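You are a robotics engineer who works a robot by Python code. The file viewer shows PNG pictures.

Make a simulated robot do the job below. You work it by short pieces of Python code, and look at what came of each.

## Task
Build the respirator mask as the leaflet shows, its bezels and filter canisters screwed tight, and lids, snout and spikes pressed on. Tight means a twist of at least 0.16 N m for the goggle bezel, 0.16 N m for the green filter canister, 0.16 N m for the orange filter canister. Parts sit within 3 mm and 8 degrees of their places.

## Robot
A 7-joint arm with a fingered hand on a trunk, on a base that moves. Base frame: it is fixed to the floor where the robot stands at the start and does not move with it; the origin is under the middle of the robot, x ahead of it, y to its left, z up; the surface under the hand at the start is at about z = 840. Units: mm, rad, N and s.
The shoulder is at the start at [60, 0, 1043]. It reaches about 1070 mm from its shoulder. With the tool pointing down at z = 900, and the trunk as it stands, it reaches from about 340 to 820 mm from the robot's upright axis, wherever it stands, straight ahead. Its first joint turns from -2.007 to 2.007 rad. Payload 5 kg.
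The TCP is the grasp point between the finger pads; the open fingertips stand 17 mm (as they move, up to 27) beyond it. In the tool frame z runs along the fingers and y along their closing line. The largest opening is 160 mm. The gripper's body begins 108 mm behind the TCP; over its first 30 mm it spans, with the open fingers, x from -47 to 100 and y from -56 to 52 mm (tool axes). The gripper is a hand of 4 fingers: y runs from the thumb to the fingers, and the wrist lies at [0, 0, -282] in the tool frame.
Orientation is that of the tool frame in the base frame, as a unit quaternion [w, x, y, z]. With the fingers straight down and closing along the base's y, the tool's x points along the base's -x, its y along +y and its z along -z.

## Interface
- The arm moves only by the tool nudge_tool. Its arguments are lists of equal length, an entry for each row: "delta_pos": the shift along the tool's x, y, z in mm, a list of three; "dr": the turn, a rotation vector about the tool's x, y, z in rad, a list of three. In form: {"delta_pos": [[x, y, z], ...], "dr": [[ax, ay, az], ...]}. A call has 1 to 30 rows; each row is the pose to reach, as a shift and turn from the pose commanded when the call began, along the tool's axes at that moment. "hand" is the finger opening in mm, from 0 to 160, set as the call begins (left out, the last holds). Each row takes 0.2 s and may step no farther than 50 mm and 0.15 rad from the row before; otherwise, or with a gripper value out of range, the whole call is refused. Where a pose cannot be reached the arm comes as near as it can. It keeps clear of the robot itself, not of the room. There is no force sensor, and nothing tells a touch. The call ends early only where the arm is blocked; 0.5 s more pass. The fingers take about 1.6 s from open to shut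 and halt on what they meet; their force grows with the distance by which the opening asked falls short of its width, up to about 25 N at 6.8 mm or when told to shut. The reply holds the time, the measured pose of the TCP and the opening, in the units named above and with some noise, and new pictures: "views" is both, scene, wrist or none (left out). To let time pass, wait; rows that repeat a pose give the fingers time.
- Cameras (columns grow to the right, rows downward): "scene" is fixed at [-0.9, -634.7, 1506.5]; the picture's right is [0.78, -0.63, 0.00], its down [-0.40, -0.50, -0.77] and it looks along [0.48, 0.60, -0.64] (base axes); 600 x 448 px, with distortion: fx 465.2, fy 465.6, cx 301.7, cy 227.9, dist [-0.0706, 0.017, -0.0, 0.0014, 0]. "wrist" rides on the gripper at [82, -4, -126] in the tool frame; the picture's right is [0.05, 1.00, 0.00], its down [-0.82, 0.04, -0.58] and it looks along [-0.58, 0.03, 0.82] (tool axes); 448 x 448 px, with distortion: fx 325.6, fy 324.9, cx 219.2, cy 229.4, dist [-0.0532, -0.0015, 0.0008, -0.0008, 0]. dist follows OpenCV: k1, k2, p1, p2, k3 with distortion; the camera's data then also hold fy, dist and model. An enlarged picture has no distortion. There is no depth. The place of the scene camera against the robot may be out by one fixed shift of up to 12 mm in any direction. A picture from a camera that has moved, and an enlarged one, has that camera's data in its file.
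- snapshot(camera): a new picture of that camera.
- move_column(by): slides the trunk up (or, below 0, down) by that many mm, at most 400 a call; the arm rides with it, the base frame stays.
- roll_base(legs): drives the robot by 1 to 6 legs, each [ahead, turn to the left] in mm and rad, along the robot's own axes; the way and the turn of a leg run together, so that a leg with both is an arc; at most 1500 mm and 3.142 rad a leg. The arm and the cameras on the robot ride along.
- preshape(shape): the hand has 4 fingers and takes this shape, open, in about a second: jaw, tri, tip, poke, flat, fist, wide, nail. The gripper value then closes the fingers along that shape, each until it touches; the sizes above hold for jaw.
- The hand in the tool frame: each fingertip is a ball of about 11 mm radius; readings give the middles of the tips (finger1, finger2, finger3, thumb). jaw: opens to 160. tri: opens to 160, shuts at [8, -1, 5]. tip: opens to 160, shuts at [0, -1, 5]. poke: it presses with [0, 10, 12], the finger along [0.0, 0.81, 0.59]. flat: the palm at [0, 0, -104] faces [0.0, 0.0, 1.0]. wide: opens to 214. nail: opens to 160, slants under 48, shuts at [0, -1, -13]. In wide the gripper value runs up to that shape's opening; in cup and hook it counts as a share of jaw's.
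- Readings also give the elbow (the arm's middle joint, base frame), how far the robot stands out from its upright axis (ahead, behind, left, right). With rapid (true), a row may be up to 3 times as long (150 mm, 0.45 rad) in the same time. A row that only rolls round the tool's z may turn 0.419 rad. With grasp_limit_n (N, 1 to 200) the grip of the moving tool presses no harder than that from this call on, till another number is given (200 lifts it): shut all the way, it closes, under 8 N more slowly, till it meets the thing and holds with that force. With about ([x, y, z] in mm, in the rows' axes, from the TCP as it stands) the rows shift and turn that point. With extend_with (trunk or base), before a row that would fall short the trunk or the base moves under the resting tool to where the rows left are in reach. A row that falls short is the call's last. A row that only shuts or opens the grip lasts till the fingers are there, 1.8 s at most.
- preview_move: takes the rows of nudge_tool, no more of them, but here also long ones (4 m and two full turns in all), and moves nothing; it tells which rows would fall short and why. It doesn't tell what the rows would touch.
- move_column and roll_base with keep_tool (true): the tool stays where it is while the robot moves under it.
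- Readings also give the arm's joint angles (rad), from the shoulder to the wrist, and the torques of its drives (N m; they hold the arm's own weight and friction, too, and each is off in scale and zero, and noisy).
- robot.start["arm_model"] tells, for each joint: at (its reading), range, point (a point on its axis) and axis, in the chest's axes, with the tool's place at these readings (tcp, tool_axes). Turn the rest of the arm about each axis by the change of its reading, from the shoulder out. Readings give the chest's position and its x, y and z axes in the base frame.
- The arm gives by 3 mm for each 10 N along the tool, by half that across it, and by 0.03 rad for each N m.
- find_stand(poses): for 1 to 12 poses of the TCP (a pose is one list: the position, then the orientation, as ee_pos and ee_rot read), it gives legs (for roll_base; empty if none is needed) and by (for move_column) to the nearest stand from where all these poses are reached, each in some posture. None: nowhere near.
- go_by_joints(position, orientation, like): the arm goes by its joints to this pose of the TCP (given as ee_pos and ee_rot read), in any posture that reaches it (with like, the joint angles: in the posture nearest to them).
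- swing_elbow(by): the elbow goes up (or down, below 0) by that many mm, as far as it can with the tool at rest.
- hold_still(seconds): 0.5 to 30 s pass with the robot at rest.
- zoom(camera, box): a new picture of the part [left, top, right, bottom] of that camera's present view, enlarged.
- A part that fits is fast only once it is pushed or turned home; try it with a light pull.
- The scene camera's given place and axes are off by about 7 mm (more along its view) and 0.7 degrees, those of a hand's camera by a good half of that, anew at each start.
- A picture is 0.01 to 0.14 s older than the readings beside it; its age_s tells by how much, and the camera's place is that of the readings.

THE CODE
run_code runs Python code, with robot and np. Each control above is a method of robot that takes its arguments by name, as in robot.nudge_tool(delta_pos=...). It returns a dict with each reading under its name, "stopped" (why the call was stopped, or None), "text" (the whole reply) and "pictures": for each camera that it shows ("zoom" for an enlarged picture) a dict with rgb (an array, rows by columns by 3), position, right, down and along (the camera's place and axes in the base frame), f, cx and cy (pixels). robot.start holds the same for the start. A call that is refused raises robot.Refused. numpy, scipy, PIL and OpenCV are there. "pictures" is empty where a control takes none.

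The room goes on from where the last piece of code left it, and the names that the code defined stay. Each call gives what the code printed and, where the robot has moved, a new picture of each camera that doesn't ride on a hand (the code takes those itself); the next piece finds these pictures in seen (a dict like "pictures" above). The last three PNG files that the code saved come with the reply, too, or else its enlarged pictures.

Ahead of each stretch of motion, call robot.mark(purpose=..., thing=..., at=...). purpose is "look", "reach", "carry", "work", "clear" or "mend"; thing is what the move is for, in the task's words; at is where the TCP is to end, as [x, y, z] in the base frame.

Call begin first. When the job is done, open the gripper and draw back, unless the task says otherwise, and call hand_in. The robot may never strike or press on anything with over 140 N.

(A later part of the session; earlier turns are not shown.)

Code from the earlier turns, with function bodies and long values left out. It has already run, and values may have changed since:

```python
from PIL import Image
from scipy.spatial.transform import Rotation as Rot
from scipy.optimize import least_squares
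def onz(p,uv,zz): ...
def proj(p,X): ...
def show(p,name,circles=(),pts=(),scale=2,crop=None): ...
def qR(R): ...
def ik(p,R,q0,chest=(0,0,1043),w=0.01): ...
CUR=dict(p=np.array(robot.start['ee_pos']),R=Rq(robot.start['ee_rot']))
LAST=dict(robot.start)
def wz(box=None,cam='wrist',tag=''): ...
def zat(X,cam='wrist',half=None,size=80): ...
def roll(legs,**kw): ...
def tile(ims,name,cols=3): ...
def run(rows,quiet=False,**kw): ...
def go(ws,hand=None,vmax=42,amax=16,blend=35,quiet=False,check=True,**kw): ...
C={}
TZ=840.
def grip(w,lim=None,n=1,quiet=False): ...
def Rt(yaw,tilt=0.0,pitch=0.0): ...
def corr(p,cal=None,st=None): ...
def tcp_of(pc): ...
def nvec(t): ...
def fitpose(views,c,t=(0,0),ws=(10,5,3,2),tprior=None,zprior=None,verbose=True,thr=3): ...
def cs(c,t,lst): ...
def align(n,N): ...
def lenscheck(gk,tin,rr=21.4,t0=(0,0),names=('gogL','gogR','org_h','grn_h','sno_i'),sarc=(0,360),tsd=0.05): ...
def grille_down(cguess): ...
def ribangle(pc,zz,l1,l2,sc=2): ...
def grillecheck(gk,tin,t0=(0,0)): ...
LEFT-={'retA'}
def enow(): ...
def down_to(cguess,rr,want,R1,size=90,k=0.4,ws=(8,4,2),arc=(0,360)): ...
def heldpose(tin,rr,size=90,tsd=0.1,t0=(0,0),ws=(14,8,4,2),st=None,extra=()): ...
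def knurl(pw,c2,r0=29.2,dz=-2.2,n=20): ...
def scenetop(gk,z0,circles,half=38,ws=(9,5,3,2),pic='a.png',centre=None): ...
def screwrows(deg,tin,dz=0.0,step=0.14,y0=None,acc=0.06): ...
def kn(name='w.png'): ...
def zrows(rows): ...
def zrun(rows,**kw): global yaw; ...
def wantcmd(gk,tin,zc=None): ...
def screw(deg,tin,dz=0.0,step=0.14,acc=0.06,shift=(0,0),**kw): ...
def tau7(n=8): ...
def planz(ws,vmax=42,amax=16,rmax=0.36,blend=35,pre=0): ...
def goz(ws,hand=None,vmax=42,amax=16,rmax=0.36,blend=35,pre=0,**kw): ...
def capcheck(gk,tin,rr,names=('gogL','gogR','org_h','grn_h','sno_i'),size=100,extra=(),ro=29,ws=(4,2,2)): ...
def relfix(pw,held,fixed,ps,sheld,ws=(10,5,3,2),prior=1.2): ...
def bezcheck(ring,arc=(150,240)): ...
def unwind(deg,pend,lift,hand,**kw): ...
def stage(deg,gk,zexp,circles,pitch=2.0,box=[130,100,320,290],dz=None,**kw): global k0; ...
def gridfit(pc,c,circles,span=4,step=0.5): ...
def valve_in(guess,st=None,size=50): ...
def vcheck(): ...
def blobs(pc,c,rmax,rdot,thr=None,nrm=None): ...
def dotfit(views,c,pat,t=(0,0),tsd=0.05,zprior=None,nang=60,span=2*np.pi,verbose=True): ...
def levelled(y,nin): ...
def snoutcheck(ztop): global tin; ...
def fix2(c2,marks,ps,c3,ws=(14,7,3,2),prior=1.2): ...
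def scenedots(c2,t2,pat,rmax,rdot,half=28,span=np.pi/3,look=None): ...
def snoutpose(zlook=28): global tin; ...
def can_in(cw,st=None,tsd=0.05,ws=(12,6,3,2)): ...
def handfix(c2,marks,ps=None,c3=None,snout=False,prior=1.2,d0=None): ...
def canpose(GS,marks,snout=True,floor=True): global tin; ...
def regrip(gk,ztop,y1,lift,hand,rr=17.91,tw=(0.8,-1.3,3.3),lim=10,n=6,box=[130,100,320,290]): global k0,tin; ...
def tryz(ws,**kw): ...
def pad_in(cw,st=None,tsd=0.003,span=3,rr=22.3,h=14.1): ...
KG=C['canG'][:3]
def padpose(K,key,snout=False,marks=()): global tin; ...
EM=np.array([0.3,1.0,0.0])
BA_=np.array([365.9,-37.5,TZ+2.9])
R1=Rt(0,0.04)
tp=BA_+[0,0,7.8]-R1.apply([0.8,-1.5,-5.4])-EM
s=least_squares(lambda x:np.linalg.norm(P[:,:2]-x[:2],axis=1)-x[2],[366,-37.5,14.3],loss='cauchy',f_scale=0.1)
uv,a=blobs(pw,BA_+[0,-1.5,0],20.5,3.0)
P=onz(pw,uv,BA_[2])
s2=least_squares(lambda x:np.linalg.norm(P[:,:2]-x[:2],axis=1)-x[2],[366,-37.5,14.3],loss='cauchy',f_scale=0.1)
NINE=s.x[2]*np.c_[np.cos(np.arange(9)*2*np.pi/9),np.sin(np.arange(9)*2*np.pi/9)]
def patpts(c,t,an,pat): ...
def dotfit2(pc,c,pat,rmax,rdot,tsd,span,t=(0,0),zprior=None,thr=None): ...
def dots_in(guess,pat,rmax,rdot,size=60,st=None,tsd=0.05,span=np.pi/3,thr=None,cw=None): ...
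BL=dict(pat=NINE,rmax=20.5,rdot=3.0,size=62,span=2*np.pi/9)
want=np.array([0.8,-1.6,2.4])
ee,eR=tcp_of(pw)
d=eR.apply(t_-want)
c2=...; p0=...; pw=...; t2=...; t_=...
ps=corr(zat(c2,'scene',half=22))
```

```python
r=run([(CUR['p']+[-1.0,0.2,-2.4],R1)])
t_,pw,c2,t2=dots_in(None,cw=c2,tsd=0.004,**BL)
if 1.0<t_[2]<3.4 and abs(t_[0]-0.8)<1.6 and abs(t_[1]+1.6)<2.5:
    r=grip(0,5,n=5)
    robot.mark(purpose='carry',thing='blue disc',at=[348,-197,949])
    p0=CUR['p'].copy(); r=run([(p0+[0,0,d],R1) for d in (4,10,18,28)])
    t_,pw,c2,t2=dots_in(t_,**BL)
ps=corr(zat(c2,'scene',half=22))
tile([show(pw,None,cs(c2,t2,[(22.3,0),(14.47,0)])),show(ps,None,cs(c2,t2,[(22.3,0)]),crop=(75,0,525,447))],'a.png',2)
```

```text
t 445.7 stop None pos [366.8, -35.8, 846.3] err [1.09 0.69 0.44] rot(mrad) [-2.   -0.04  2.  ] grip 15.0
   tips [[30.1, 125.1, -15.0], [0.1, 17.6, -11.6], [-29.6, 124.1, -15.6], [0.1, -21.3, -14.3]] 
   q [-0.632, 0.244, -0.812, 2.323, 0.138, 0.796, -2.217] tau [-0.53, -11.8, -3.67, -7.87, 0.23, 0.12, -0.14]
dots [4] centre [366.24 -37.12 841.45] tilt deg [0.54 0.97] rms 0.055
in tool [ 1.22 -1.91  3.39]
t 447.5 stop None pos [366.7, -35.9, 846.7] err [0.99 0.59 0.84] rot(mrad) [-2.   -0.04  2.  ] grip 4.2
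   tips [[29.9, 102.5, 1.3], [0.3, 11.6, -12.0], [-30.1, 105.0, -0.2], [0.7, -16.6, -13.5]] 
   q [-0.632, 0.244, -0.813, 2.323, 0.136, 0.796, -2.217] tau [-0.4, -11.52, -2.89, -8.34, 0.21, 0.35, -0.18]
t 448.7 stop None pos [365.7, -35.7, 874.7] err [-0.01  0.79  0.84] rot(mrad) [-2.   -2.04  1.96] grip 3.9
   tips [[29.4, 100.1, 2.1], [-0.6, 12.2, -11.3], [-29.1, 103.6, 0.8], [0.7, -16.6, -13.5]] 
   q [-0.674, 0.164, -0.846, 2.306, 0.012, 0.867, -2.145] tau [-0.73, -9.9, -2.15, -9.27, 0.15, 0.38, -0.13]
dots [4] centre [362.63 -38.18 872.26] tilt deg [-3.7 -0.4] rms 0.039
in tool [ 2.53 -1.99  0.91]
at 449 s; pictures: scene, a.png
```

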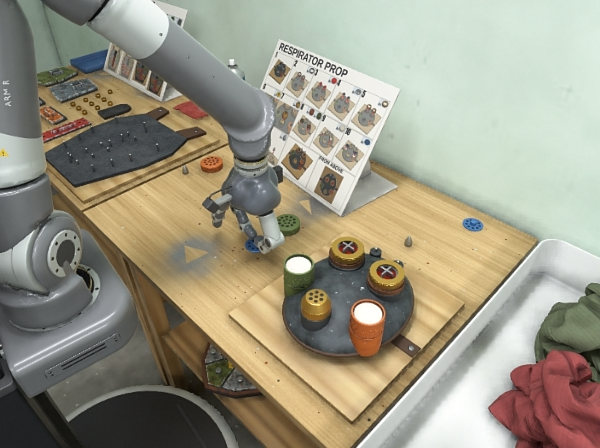

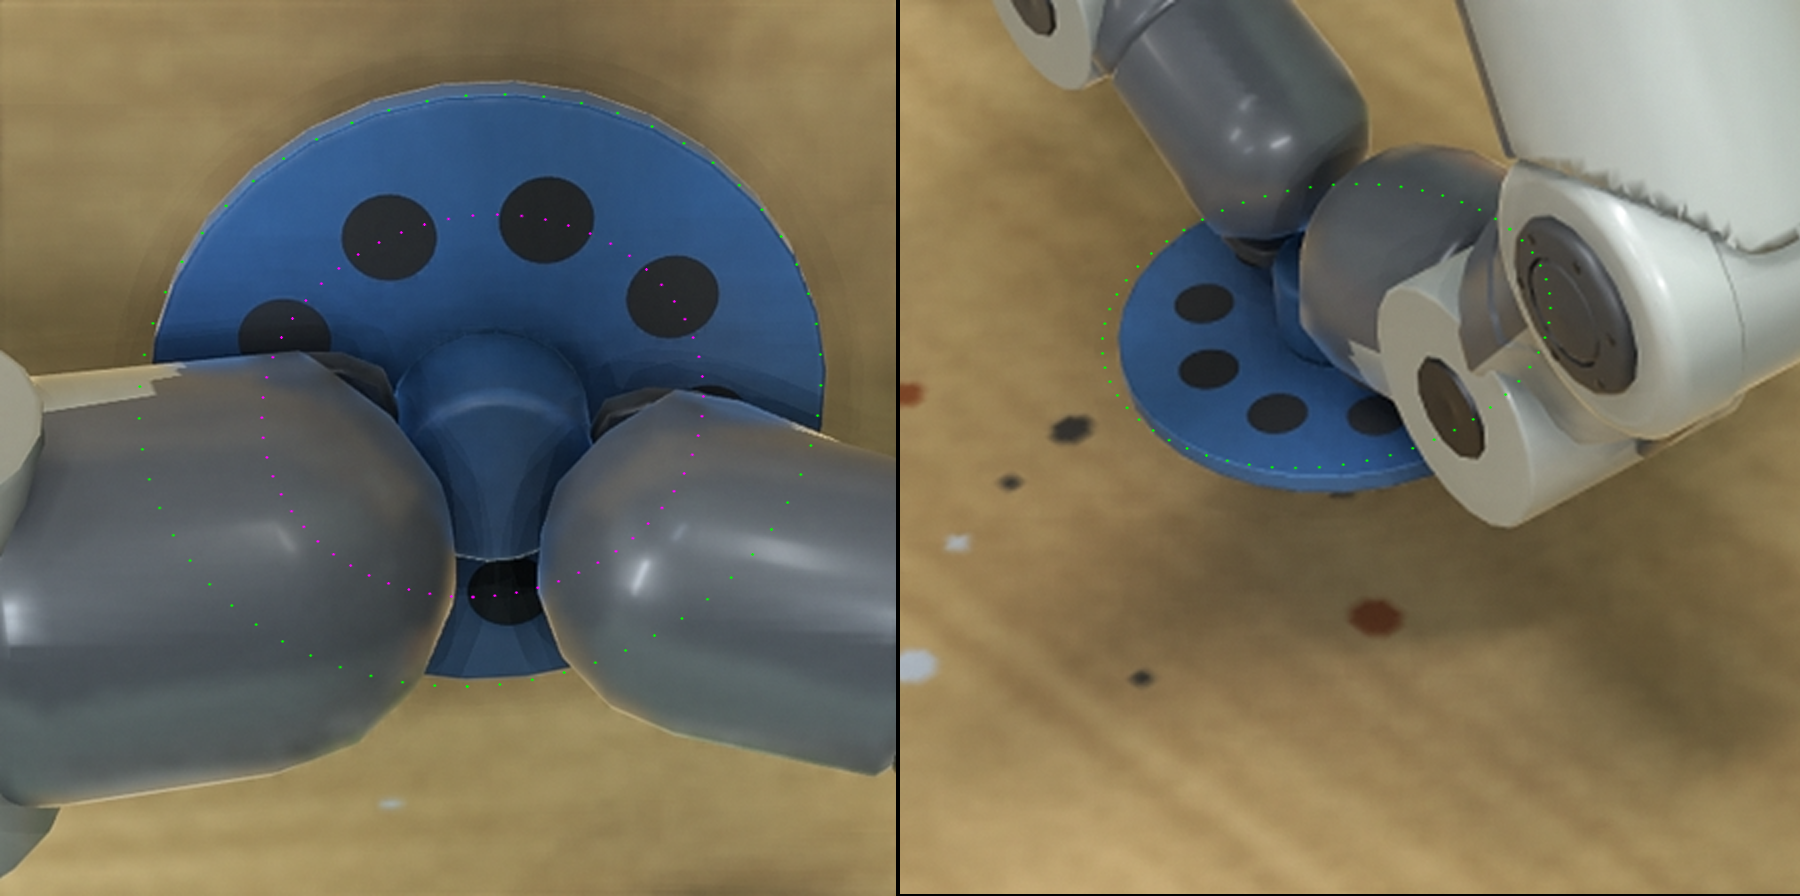

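```python
LEFT.discard('blueA'); tin=np.array([1.0,-2.0,3.2])
def blue_in(guess,tsd=0.02):
    ee,eR=tcp_of(corr(wz())); cw=ee+eR.apply(guess); pw=corr(zat(cw,size=62)); ee,eR=tcp_of(pw); cw=ee+eR.apply(guess)
    a0=np.degrees(np.arctan2(*(cw-pw['position'])[1::-1]))
    uv,a=blobs(pw,cw,20.5,3.0); P=onz(pw,uv,cw[2]); az=(np.degrees(np.arctan2(P[:,1]-cw[1],P[:,0]-cw[0]))-a0)%360; rr=np.linalg.norm((P-cw)[:,:2],axis=1)
    uv=uv[(np.abs(az-180)<58)&(np.abs(rr-14.47)<2)]
    c1,t1,an=dotfit([(pw,uv)],cw,NINE,tsd=0.003,span=2*np.pi/9,zprior=(cw[2],0.1),verbose=False)
    c2,t2=fitpose([(pw,[(22.3,-2.6,(a0+110,a0+250)),(22.3,-0.3,(a0-8,a0+8))])],c1,(0,0),ws=(5,3,2),tprior=(np.zeros(2),tsd))
    t=eR.inv().apply(c2-ee); print('in tool',t,'by dots',eR.inv().apply(c1-ee),len(uv)); return t,pw,c2,t2
t_,pw,c2,t2=blue_in(tin); tin=t_.copy()
EM=np.array([0.9,0.2,-0.3]); hov=KG+[0,0,7.5]-R1.apply(tin)-EM; p0=CUR['p'].copy()
r=go([(p0+[0,-12,85],R1),(hov+[3,28,24],R1),(hov+[0,0,12],R1),(hov,R1)],vmax=30,amax=8,blend=40)
def bluepose(K,snout=True,marks=()):
    global tin
    t_,pw,c2,t2=blue_in(tin); ee,eR=tcp_of(pw); tin=t_
    a0=np.degrees(np.arctan2(*(c2-pw['position'])[1::-1])); C['_o']=np.r_[K,25.6]
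    ps=corr(zat(K+[0,0,3],'scene',half=28))
    d=handfix(c2,list(marks),None,None,snout); top=c2+d; print('top',top-K,'tcp-cmd',ee+d-CUR['p'])
    pz=corr(zat(c2-[0,0,3],size=80))
    tile([show(pz,None,cs(c2,t2,[(22.3,0),(22.3,-2.9)])+[(K-d,23.27)]),show(ps,None,cs(top,t2,[(22.3,0),(22.3,-2.9)])+[(K,23.27)],crop=(75,0,525,447))],'a.png',2)
    return top,t2,ee+d
top,t2,ee=bluepose(KG,marks=[('bezL',(0,360))])
```

```text
pose [364.17 -37.68 869.21] tilt deg [ 0.   -1.42] inliers [(34, 34), (12, 12)]
in tool [ 0.99 -1.61  3.98] by dots [ 1.47 -1.56  3.16] 3
t 451.5 stop None pos [349.0, -196.9, 957.9] err [ 0.6  -1.04 -0.33] rot(mrad) [-2.   -0.04  2.  ] grip 3.6
   tips [[29.4, 100.1, 2.1], [-0.6, 12.2, -11.3], [-29.1, 103.6, 0.8], [0.7, -16.6, -13.5]] 
   q [-0.527, 0.119, -1.112, 2.112, -0.157, 1.178, -2.569] tau [0.09, -8.45, -2.24, -10.15, 0.22, 0.25, -0.11]
pose [ 347.37 -197.38  955.62] tilt deg [-0.06  0.2 ] inliers [(35, 35), (12, 12)]
in tool [ 1.82 -1.55  2.01] by dots [ 1.08 -1.49  3.92] 2
snout dots 7 alone [-1.17  2.    1.03]
hand shift [-0.58  1.13 -0.15] inliers [(87, 90)] scene miss None
top [-1.51  0.85  9.08] tcp-cmd [ 0.21  1.08 -0.69]
at 451 s; pictures: scene, a.png
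```

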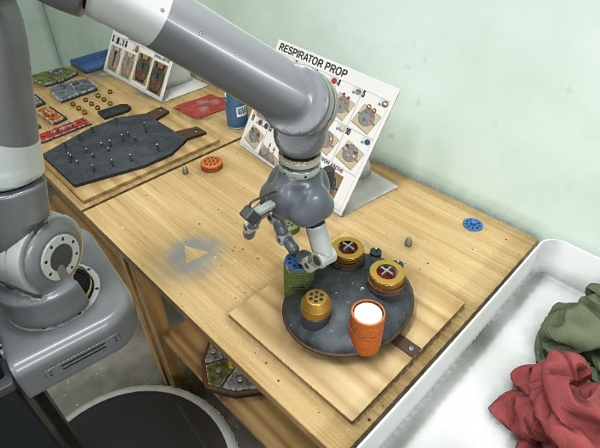

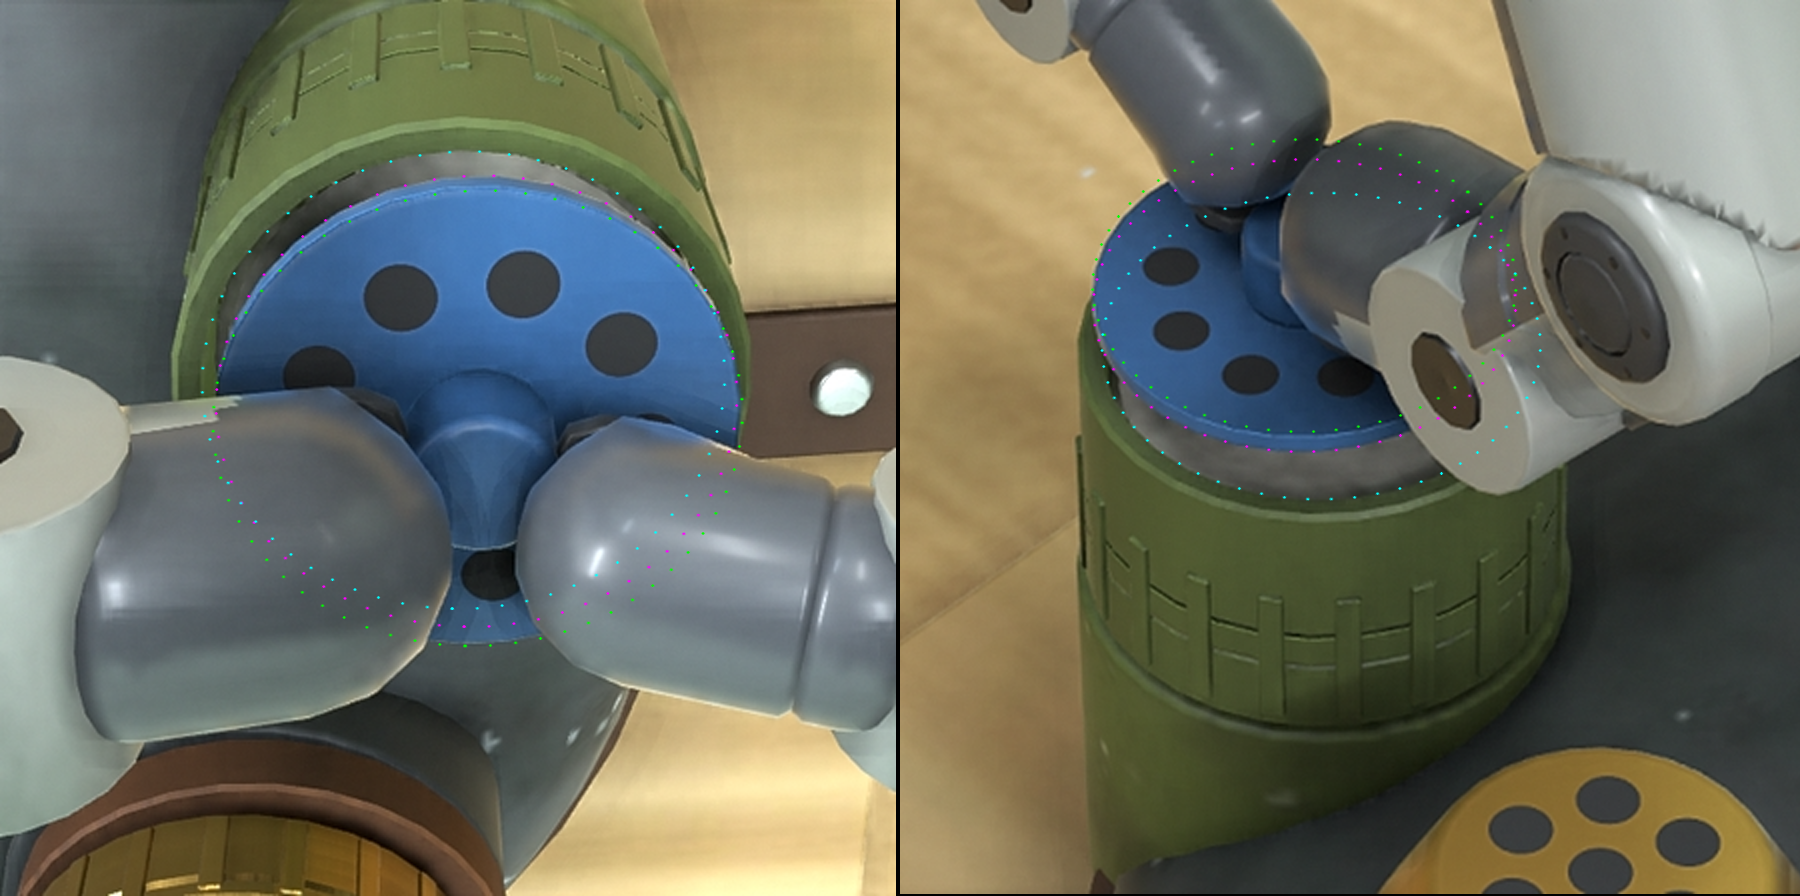

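```python
def cross2(p1,c1,p2,c2_):
    A=np.zeros((3,3)); b=np.zeros(3)
    for p,c in ((p1,c1),(p2,c2_)):
        u=(c-p)/np.linalg.norm(c-p); Mx=np.eye(3)-np.outer(u,u); A+=Mx; b+=Mx@p
    X=np.linalg.solve(A,b); u=(c1-p1)/np.linalg.norm(c1-p1); return X,2*np.linalg.norm(np.cross(u,X-p1))
def bluecross(K,top,ee):
    ps=corr(zat(K+[0,0,3],'scene',half=28)); uv,a=blobs(ps,top,20.5,3.0); P=onz(ps,uv,top[2]); ok=(np.abs(np.linalg.norm((P-top)[:,:2],axis=1)-14.47)<2)&(a>0.88); uv=uv[ok]
    c3,t3,an=dotfit([(ps,uv)],top,NINE,tsd=0.001,span=2*np.pi/9,zprior=(top[2],0.02))
    pw=corr(wz()); cam=pw['position']+(ee-tcp_of(pw)[0]); X,miss=cross2(cam,top,ps['position'],c3); print('crossed',X-K,'miss %.2f'%miss,'in tool',CUR['R'].inv().apply(X-ee)); return X
X=bluecross(KG,top,ee)
```

```text
dots [1] centre [ 346.34 -196.37  955.47] tilt deg [-0.  0.] rms 0.000
crossed [-1.69  0.86  9.02] miss 0.38 in tool [ 2.   -1.55  2.08]
at 451 s; pictures: 1559_zoom.png
```

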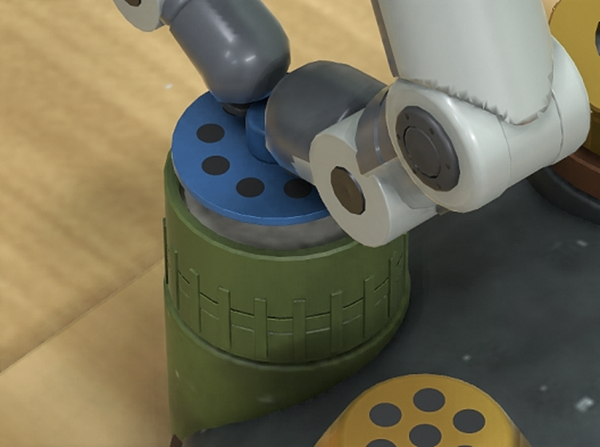

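```python
def bluecross(K,top,ee,thr=78):
    ps=corr(zat(K+[0,0,3],'scene',half=28)); uv,a=blobs(ps,top,20.5,3.0,thr=thr); P=onz(ps,uv,top[2]); print(a); ok=(np.abs(np.linalg.norm((P-top)[:,:2],axis=1)-14.47)<2)&(a>0.8); uv=uv[ok]
    c3,t3,an=dotfit([(ps,uv)],top,NINE,tsd=0.001,span=2*np.pi/9,zprior=(top[2],0.02))
    pw=corr(wz()); cam=pw['position']+(ee-tcp_of(pw)[0]); X,miss=cross2(cam,top,ps['position'],c3); print('crossed',X-K,'miss %.2f'%miss,'in tool',CUR['R'].inv().apply(X-ee)); return X
X=bluecross(KG,top,ee)
```

```text
[0.95 0.93 0.97 1.03]
dots [3] centre [ 346.5  -196.74  955.47] tilt deg [-0.03  0.  ] rms 0.028
crossed [-1.29  0.9   8.49] miss 0.23 in tool [ 1.59 -1.54  2.61]
at 451 s; pictures: 1562_zoom.png
```

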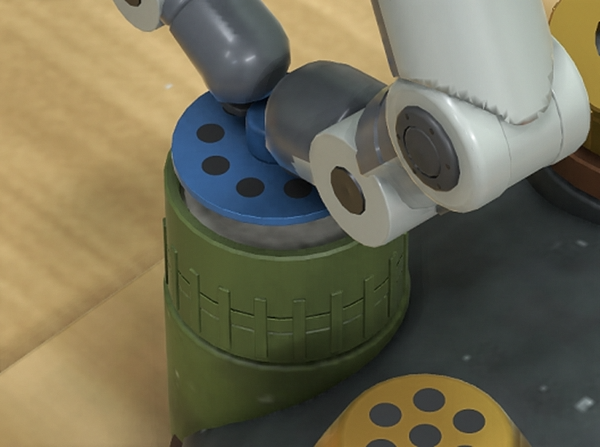

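```python
tin=np.array([1.59,-1.54,2.61]); p0=CUR['p'].copy(); sh=np.array([1.2,-0.8,0])
r=run([(p0+sh+[0,0,-z_],R1) for z_ in (1.0,3.2,5.8,8.0,8.8)])
top,t2,ee=bluepose(KG,marks=[('bezL',(0,360))])
```

```text
t 452.8 stop None pos [350.0, -196.3, 950.5] err [0.4  0.36 1.07] rot(mrad) [-2.   -0.04  2.  ] grip 3.6
   tips [[29.4, 100.1, 2.1], [-0.6, 12.2, -11.3], [-29.1, 103.6, 0.8], [0.7, -16.6, -13.5]] 
   q [-0.504, 0.15, -1.1, 2.119, -0.117, 1.155, -2.594] tau [-1.21, -8.39, -2.49, -10.53, 0.18, 0.27, -0.13]
pose [ 349.58 -196.58  942.31] tilt deg [ 0.18 -3.76] inliers [(31, 32), (12, 12)]
in tool [ 0.31 -1.49  5.49] by dots [ 1.72 -1.53  2.6 ] 3
snout dots 5 alone [ 0.55 -0.21  0.63]
hand shift [ 0.75 -0.36  0.35] inliers [(87, 87)] scene miss None
top [ 2.03  0.16 -3.73] tcp-cmd [ 1.04  0.98 -1.23]
at 453 s; pictures: scene, a.png
```

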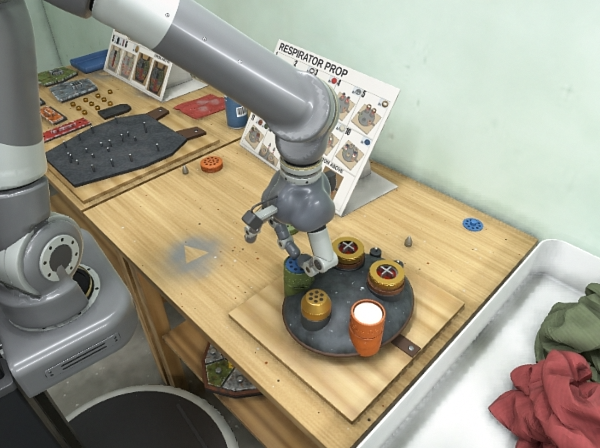

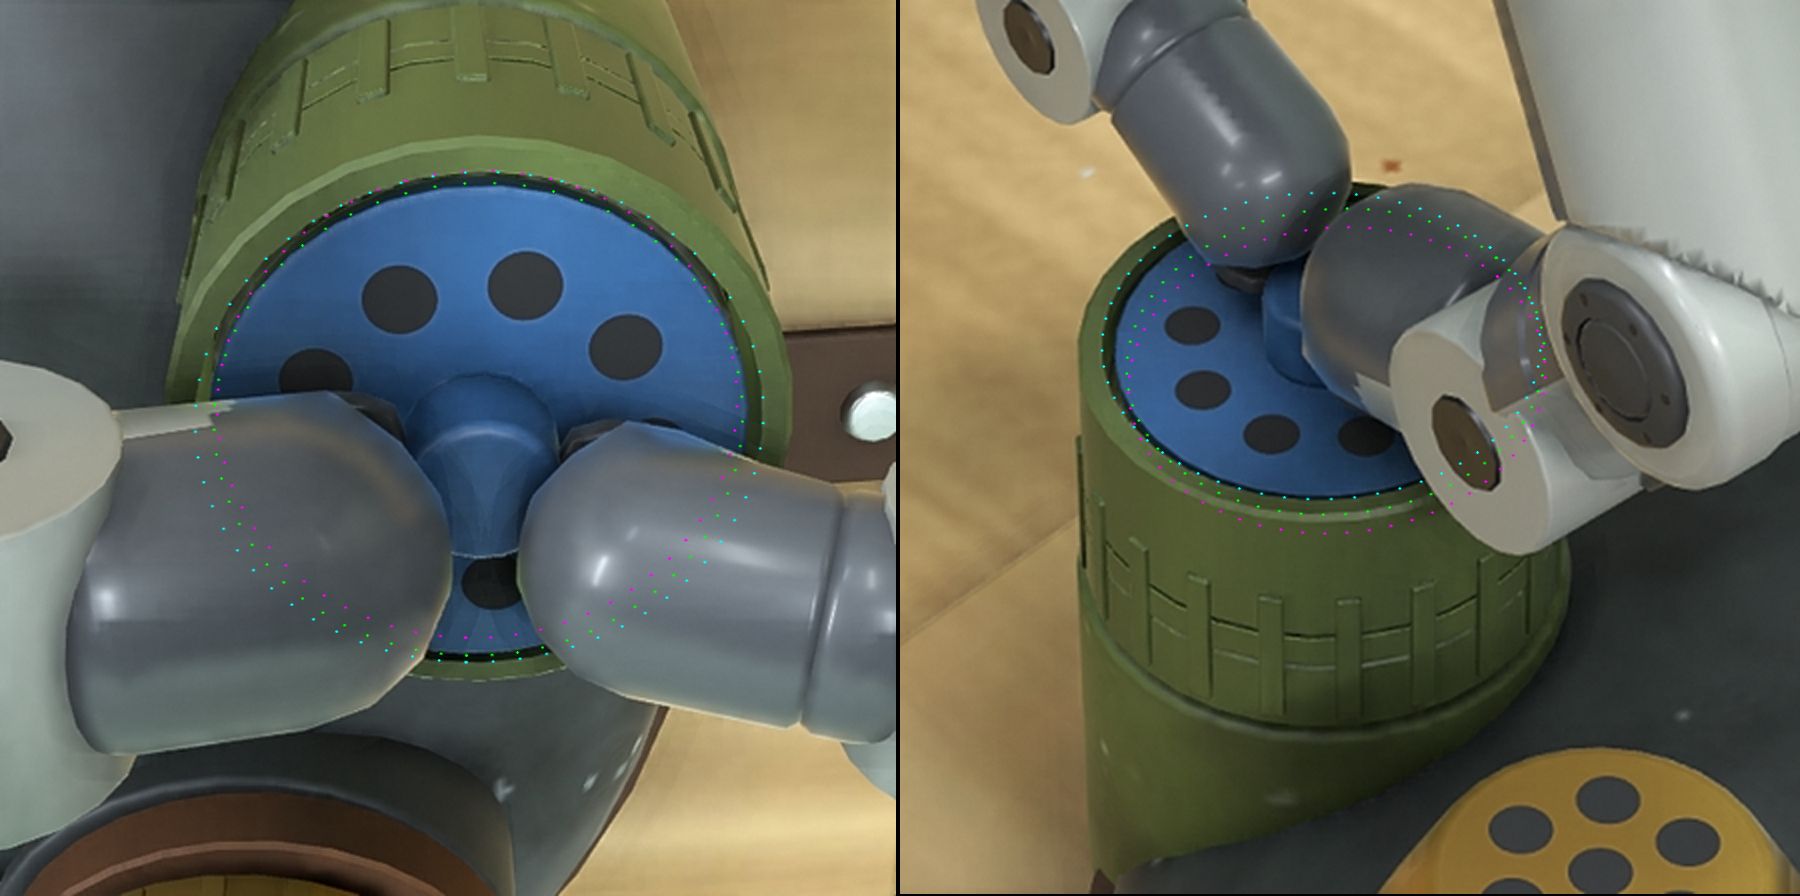

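```python
robot.mark(purpose='clear',thing='blue disc',at=[352,-200,990])
r=grip(16,n=2)
BB=np.array([793.3,-260.8,TZ+2.9])
for y_,pt in ((-160,0),(-200,0),(-200,0.1),(-200,-0.1)):
    R_=Rt(y_,0.04,pt); print(y_,pt,R_.apply([0,0,1]).round(2),robot.find_stand(poses=[[float(v) for v in np.r_[BB+[0,0,z_],qR(R_)]] for z_ in (2,30,60)])['text'].replace('\n',' '))
ch=np.array(LAST['chest position']); print(ch)
for bx in (-30,-15,0,15):
    for pt in (0,0.1,-0.1):
        q,e=ik(BB+[0,0,35],Rt(-200,0.04,pt),np.array([0.3,1.1,0,0.5,-0.3,1.6,1.0]),chest=np.array([bx,0,1043.])); print(bx,pt,q,round(e,2))
ps=wz(None,'scene'); Image.fromarray(ps['rgb']).resize((1200,896),Image.LANCZOS).save('a.png')
pc=corr(ps); print([onz(pc,np.array([[238,446.]]),z_) for z_ in (200,300,400)],[onz(pc,np.array([[137,325.]]),z_) for z_ in (850,900,950)])
```

```text
t 454.6 stop None pos [350.1, -196.3, 950.5] err [0.5  0.36 1.07] rot(mrad) [-2.   -0.04  2.  ] grip 16.0
   tips [[29.7, 123.6, -12.0], [-0.3, 19.2, -11.4], [-30.4, 123.1, -12.7], [-0.9, -20.7, -13.2]] 
   q [-0.504, 0.15, -1.1, 2.119, -0.117, 1.155, -2.592] tau [-0.86, -8.37, -2.68, -10.35, 0.23, 0.29, -0.21]
-160 0 [ 0.01 -0.04 -1.  ] legs: [[0.0, -0.321], [237.2, 0.0], [0.0, 0.321]] by: 200.0
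-200 0 [-0.01 -0.04 -1.  ] legs: [[0.0, -0.321], [237.2, 0.0], [0.0, 0.321]] by: 200.0
-200 0.1 [ 0.08 -0.07 -0.99] legs: [[0.0, -0.321], [237.2, 0.0], [0.0, 0.321]] by: 200.0
-200 -0.1 [-0.11 -0.   -0.99] legs: [[0.0, -0.321], [237.2, 0.0], [0.0, 0.321]] by: 200.0
[ -64.7    0.  1045.1]
-30 0 [ 0.31  1.32 -0.03  0.2  -0.61  1.87  1.  ] 18.23
-30 0.1 [ 0.31  1.32 -0.    0.2  -0.62  1.83  1.03] 1.95
-30 -0.1 [ 0.31  1.32 -0.05  0.2  -0.61  1.92  0.98] 34.51
-15 0 [ 0.32  1.32 -0.01  0.2  -0.65  1.92  0.97] 10.05
-15 0.1 [ 0.32  1.15 -0.    0.53 -0.53  1.62  1.12] 0.0
-15 -0.1 [ 0.32  1.32 -0.05  0.2  -0.63  1.97  0.94] 26.31
0 0 [ 0.33  1.32 -0.    0.2  -0.68  1.97  0.94] 1.87
0 0.1 [ 0.33  1.06 -0.    0.71 -0.48  1.51  1.16] 0.0
0 -0.1 [ 0.33  1.32 -0.02  0.2  -0.69  2.02  0.91] 18.1
15 0 [ 0.33  1.15 -0.    0.53 -0.58  1.75  1.05] 0.0
15 0.1 [ 0.33  1.   -0.    0.83 -0.46  1.44  1.19] 0.0
15 -0.1 [ 0.33  1.32 -0.01  0.2  -0.73  2.07  0.88] 9.88
[array([230.36, -62.09, 200.  ]), array([ 212.46, -106.83,  300.  ]), array([ 194.56, -151.57,  400.  ])] [array([ 92.06, -62.08, 850.  ]), array([  84.82, -106.95,  900.  ]), array([  77.57, -151.83,  950.  ])]
at 455 s; pictures: scene, a.png
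```

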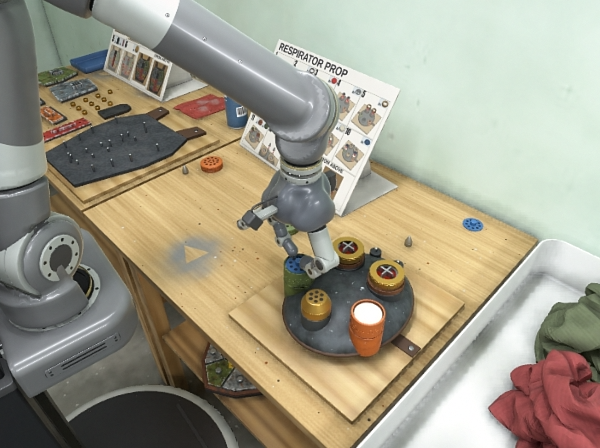

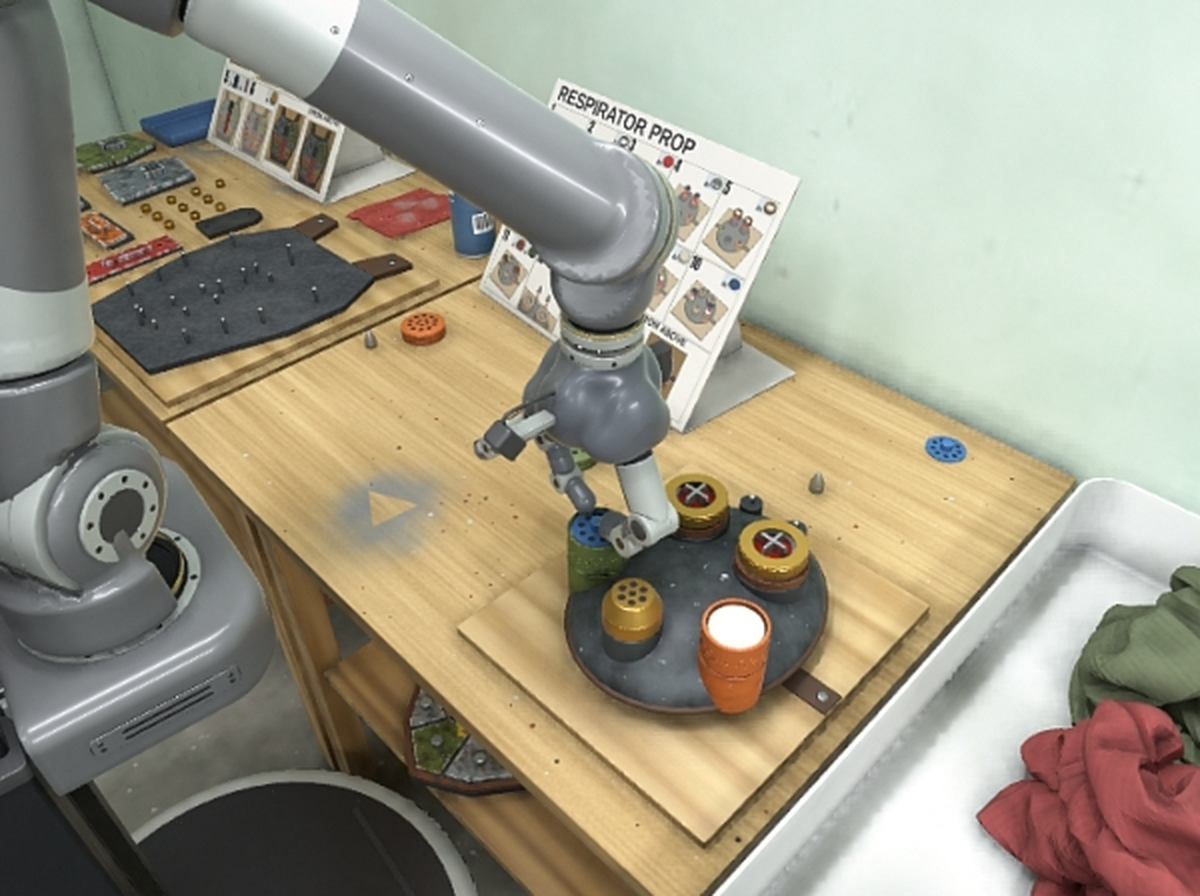

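```python
print(onz(pc,np.array([[500,216.],[440,188.],[537,241.]]),TZ))
R1=Rt(0,0.045,-0.1)
for z_ in (2,30,60): print(ik(BB+[0,0,z_],R1,np.array([0.3,1.1,0,0.5,-0.3,1.6,-2.3]),chest=np.array([-3,0,1043.])))
robot.mark(purpose='reach',thing='blue disc',at=[793,-261,846])
p0=CUR['p'].copy()
r=go([(p0+[5,0,45],CUR['R']),(np.array([540,-240,992.]),Rt(0,0.045,-0.05)),(np.array([705,-259,925.]),R1)],vmax=44,blend=45)
r=roll([[62,0]])
pw=wz(); Image.fromarray(pw['rgb']).resize((896,896),Image.LANCZOS).save('w.png')
t_,pw,c2,t2=dots_in(None,cw=BB,tsd=0.004,thr=70,**BL); show(pw,'a.png',cs(c2,t2,[(22.3,0)])); print(enow())
```

```text
[[ 871.01 -281.22  840.21]
 [ 852.38 -123.14  840.21]
 [ 857.73 -382.19  840.21]]
(array([ 0.37,  1.13, -0.  ,  0.66, -0.36,  1.52, -2.4 ]), np.float64(3.817827835133449e-05))
(array([ 0.37,  1.12, -0.  ,  0.62, -0.39,  1.59, -2.43]), np.float64(1.8442896895437975e-05))
(array([ 0.37,  1.11, -0.  ,  0.55, -0.43,  1.68, -2.46]), np.float64(2.010335830757333e-05))
t 457.5 stop None pos [704.1, -258.6, 925.9] err [-0.9  0.4  0.9] rot(mrad) [2.99 5.99 0.28] grip 16.1
   tips [[29.7, 123.6, -12.0], [-0.3, 19.2, -11.4], [-30.4, 123.1, -12.7], [-0.9, -20.7, -13.2]] 
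   q [0.124, 1.042, -0.698, 0.775, 0.168, 1.7, -2.697] tau [-0.32, -31.12, -6.1, -10.17, 0.46, 0.25, -0.19]
base [1.2, -1.1, 0.0] [0.4, 0.7, 1043.6] [[1.0, -0.0005, -0.0004], [0.0005, 1.0, 0.0001], [0.0004, -0.0001, 1.0]]
t 458.8 stop None pos [768.2, -257.0, 925.1] err [-1.93  1.12  1.3 ] rot(mrad) [-1.1   3.95  1.94] grip 16.1
   tips [[29.7, 123.6, -12.0], [-0.3, 19.2, -11.4], [-30.4, 123.1, -12.7], [-0.9, -20.7, -13.2]] 
   q [0.12, 1.037, -0.698, 0.787, 0.171, 1.691, -2.697] tau [-0.58, -30.87, -6.34, -10.39, 0.2, 0.41, -0.16]
dots [9] centre [ 794.04 -261.5   843.66] tilt deg [-0.03 -0.  ] rms 0.009
in tool [-14.69  -7.22  82.54]
[-0.4   0.72  0.75]
at 459 s; pictures: scene, w.png, a.png
```

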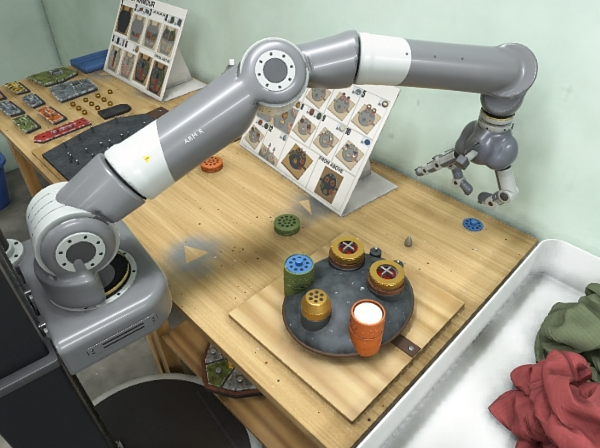

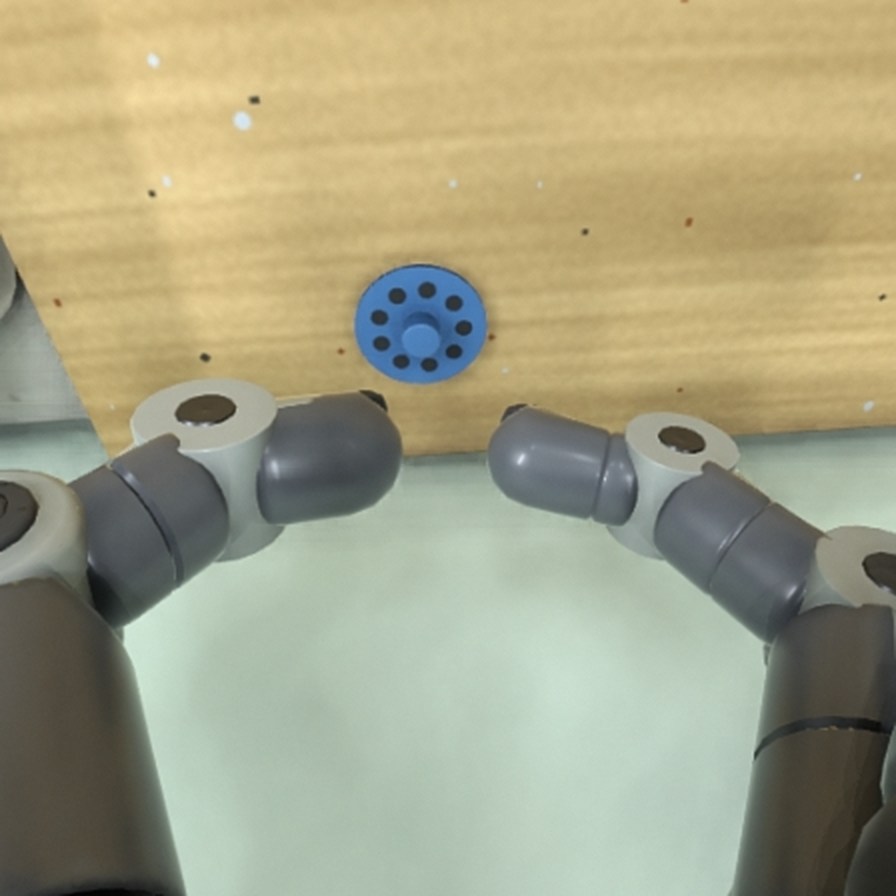

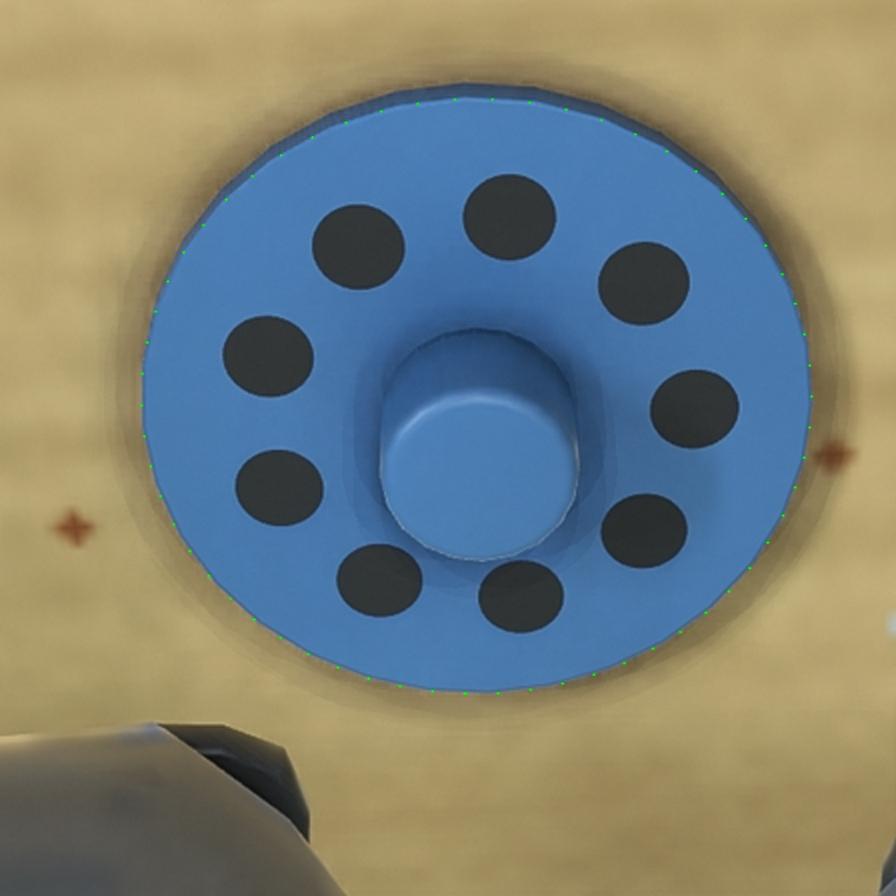

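```python
NP=np.array([0.8,-1.6,-0.8]); ee,eR=tcp_of(pw); d=c2+[0,0,3.3]-(ee+eR.apply(NP)); tp=CUR['p']+d; print(tp)
r=go([(tp+[-2,0,45],R1),(tp+[0,0,20],R1)],vmax=24,amax=9,blend=20)
t_,pw,c2,t2=dots_in(None,cw=c2,tsd=0.004,thr=70,**BL)
ee,eR=tcp_of(pw); d=c2+[0,0,3.1]-(ee+eR.apply(NP)); d[:2]*=0.75; print(d,'ee',ee); p0=CUR['p'].copy()
r=go([(p0+[d[0],d[1],0.45*d[2]],R1),(p0+d,R1)],vmax=9,amax=5,blend=4)
t_,pw,c2,t2=dots_in(None,cw=c2,tsd=0.003,thr=70,**BL); ee,eR=tcp_of(pw); e_=ee+eR.apply(NP)-c2; print('nail point over disc centre',e_)
ps=corr(zat(c2,'scene',half=22))
tile([show(pw,None,cs(c2,t2,[(22.3,0),(14.47,0)])),show(ps,None,cs(c2,t2,[(22.3,0)]),crop=(75,0,525,447))],'a.png',2)
```

```text
[ 793.78 -259.87  845.52]
t 460.2 stop None pos [791.8, -260.5, 868.8] err [-1.98 -0.63  3.28] rot(mrad) [2.89 1.95 2.19] grip 16.1
   tips [[29.7, 123.6, -12.0], [-0.3, 19.2, -11.4], [-30.4, 123.1, -12.7], [-0.9, -20.7, -13.2]] 
   q [0.162, 1.159, -0.658, 0.67, 0.201, 1.646, -2.641] tau [-0.58, -33.32, -5.65, -10.11, 0.41, 0.18, -0.24]
dots [8] centre [ 792.74 -260.91  843.84] tilt deg [ 0.12 -0.09] rms 0.016
in tool [ 1.88 -2.   23.55]
[  0.96   0.56 -21.23] ee [ 792.33 -260.02  867.53]
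t 461.4 stop None pos [792.7, -259.3, 845.5] err [-2.03  0.01  1.21] rot(mrad) [0.9  1.95 2.09] grip 16.1
   tips [[29.7, 123.6, -12.0], [-0.3, 19.2, -11.4], [-30.4, 123.1, -12.7], [-0.9, -20.7, -13.2]] 
   q [0.159, 1.176, -0.644, 0.693, 0.218, 1.593, -2.625] tau [0.43, -32.61, -5.99, -10.02, 0.42, 0.32, -0.1]
dots [4] centre [ 794.6 -260.5  839.5] tilt deg [0.93 0.31] rms 0.153
in tool [-0.36 -1.79  4.78]
nail point over disc centre [-1.71 -0.07  5.44]
at 461 s; pictures: scene, a.png
```

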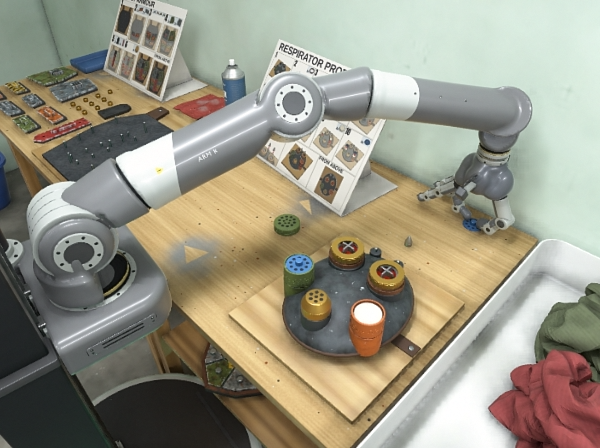

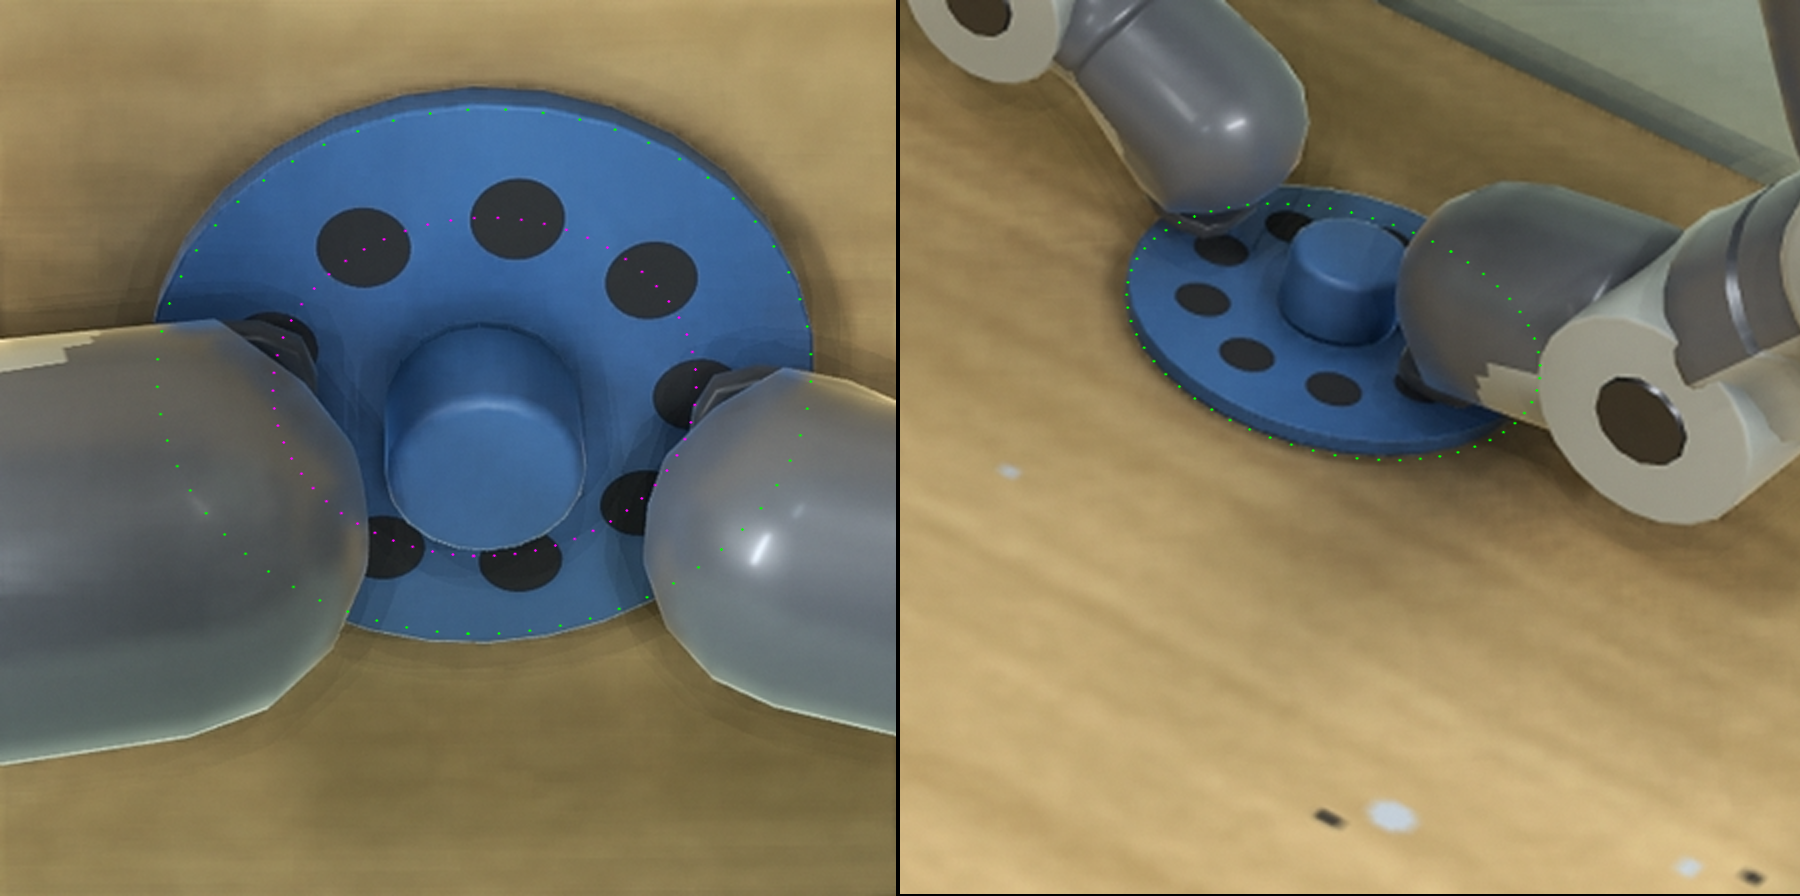

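```python
def blue_in2(guess,tsd=0.003,far=10):
    ee,eR=tcp_of(corr(wz())); cw=ee+eR.apply(guess); pw=corr(zat(cw,size=62)); ee,eR=tcp_of(pw); cw=ee+eR.apply(guess)
    a0=np.degrees(np.arctan2(*(cw-pw['position'])[1::-1]))
    uv,a=blobs(pw,cw,20.5,3.0,thr=70); P=onz(pw,uv,cw[2]); az=(np.degrees(np.arctan2(P[:,1]-cw[1],P[:,0]-cw[0]))-a0)%360; rr=np.linalg.norm((P-cw)[:,:2],axis=1)
    uv=uv[(np.abs(az-180)<58)&(np.abs(rr-14.47)<2)]
    c1,t1,an=dotfit([(pw,uv)],cw,NINE,tsd=0.001,span=2*np.pi/9,zprior=(cw[2],2.0),verbose=False)
    t=eR.inv().apply(c1-ee); print('in tool by',len(uv),'dots',t); return t,pw,c1,t1
t_,pw,c2,t2=blue_in2(np.array([1.1,-1.7,2.3]))
if 1.0<t_[2]<3.4 and abs(t_[0]-1.1)<1.6:
    r=grip(0,5,n=5)
    robot.mark(purpose='carry',thing='blue disc',at=[365,-346,949])
    p0=CUR['p'].copy(); r=run([(p0+[-0.3*max(d-10,0),0,d],R1) for d in (4,10,18,28)])
    t_,pw,c2,t2=blue_in2(t_)
ps=corr(zat(c2,'scene',half=22))
tile([show(pw,None,cs(c2,t2,[(22.3,0),(14.47,0)])),show(ps,None,cs(c2,t2,[(22.3,0)]),crop=(75,0,525,447))],'a.png',2)
```

```text
in tool by 3 dots [ 1.12 -2.08  1.75]
t 463.1 stop None pos [792.6, -259.3, 845.8] err [-2.13  0.01  1.51] rot(mrad) [0.9  3.95 2.14] grip 4.8
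   tips [[30.0, 105.4, -0.6], [0.0, 11.6, -12.4], [-30.2, 109.8, -3.8], [0.0, -16.8, -14.5]] 
   q [0.159, 1.176, -0.644, 0.693, 0.218, 1.595, -2.627] tau [0.84, -31.62, -5.51, -10.35, 0.19, 0.16, -0.24]
t 464.4 stop None pos [787.8, -259.1, 875.4] err [-1.53  0.21  3.11] rot(mrad) [0.9  1.95 2.09] grip 4.5
   tips [[29.7, 101.6, 1.3], [0.0, 11.6, -12.4], [-30.2, 109.8, -3.8], [0.0, -16.8, -14.5]] 
   q [0.159, 1.134, -0.646, 0.7, 0.185, 1.637, -2.642] tau [0.17, -32.14, -6.45, -10.19, 0.26, 0.29, -0.11]
in tool by 3 dots [ 0.54 -2.03  2.16]
at 464 s; pictures: scene, a.png
```

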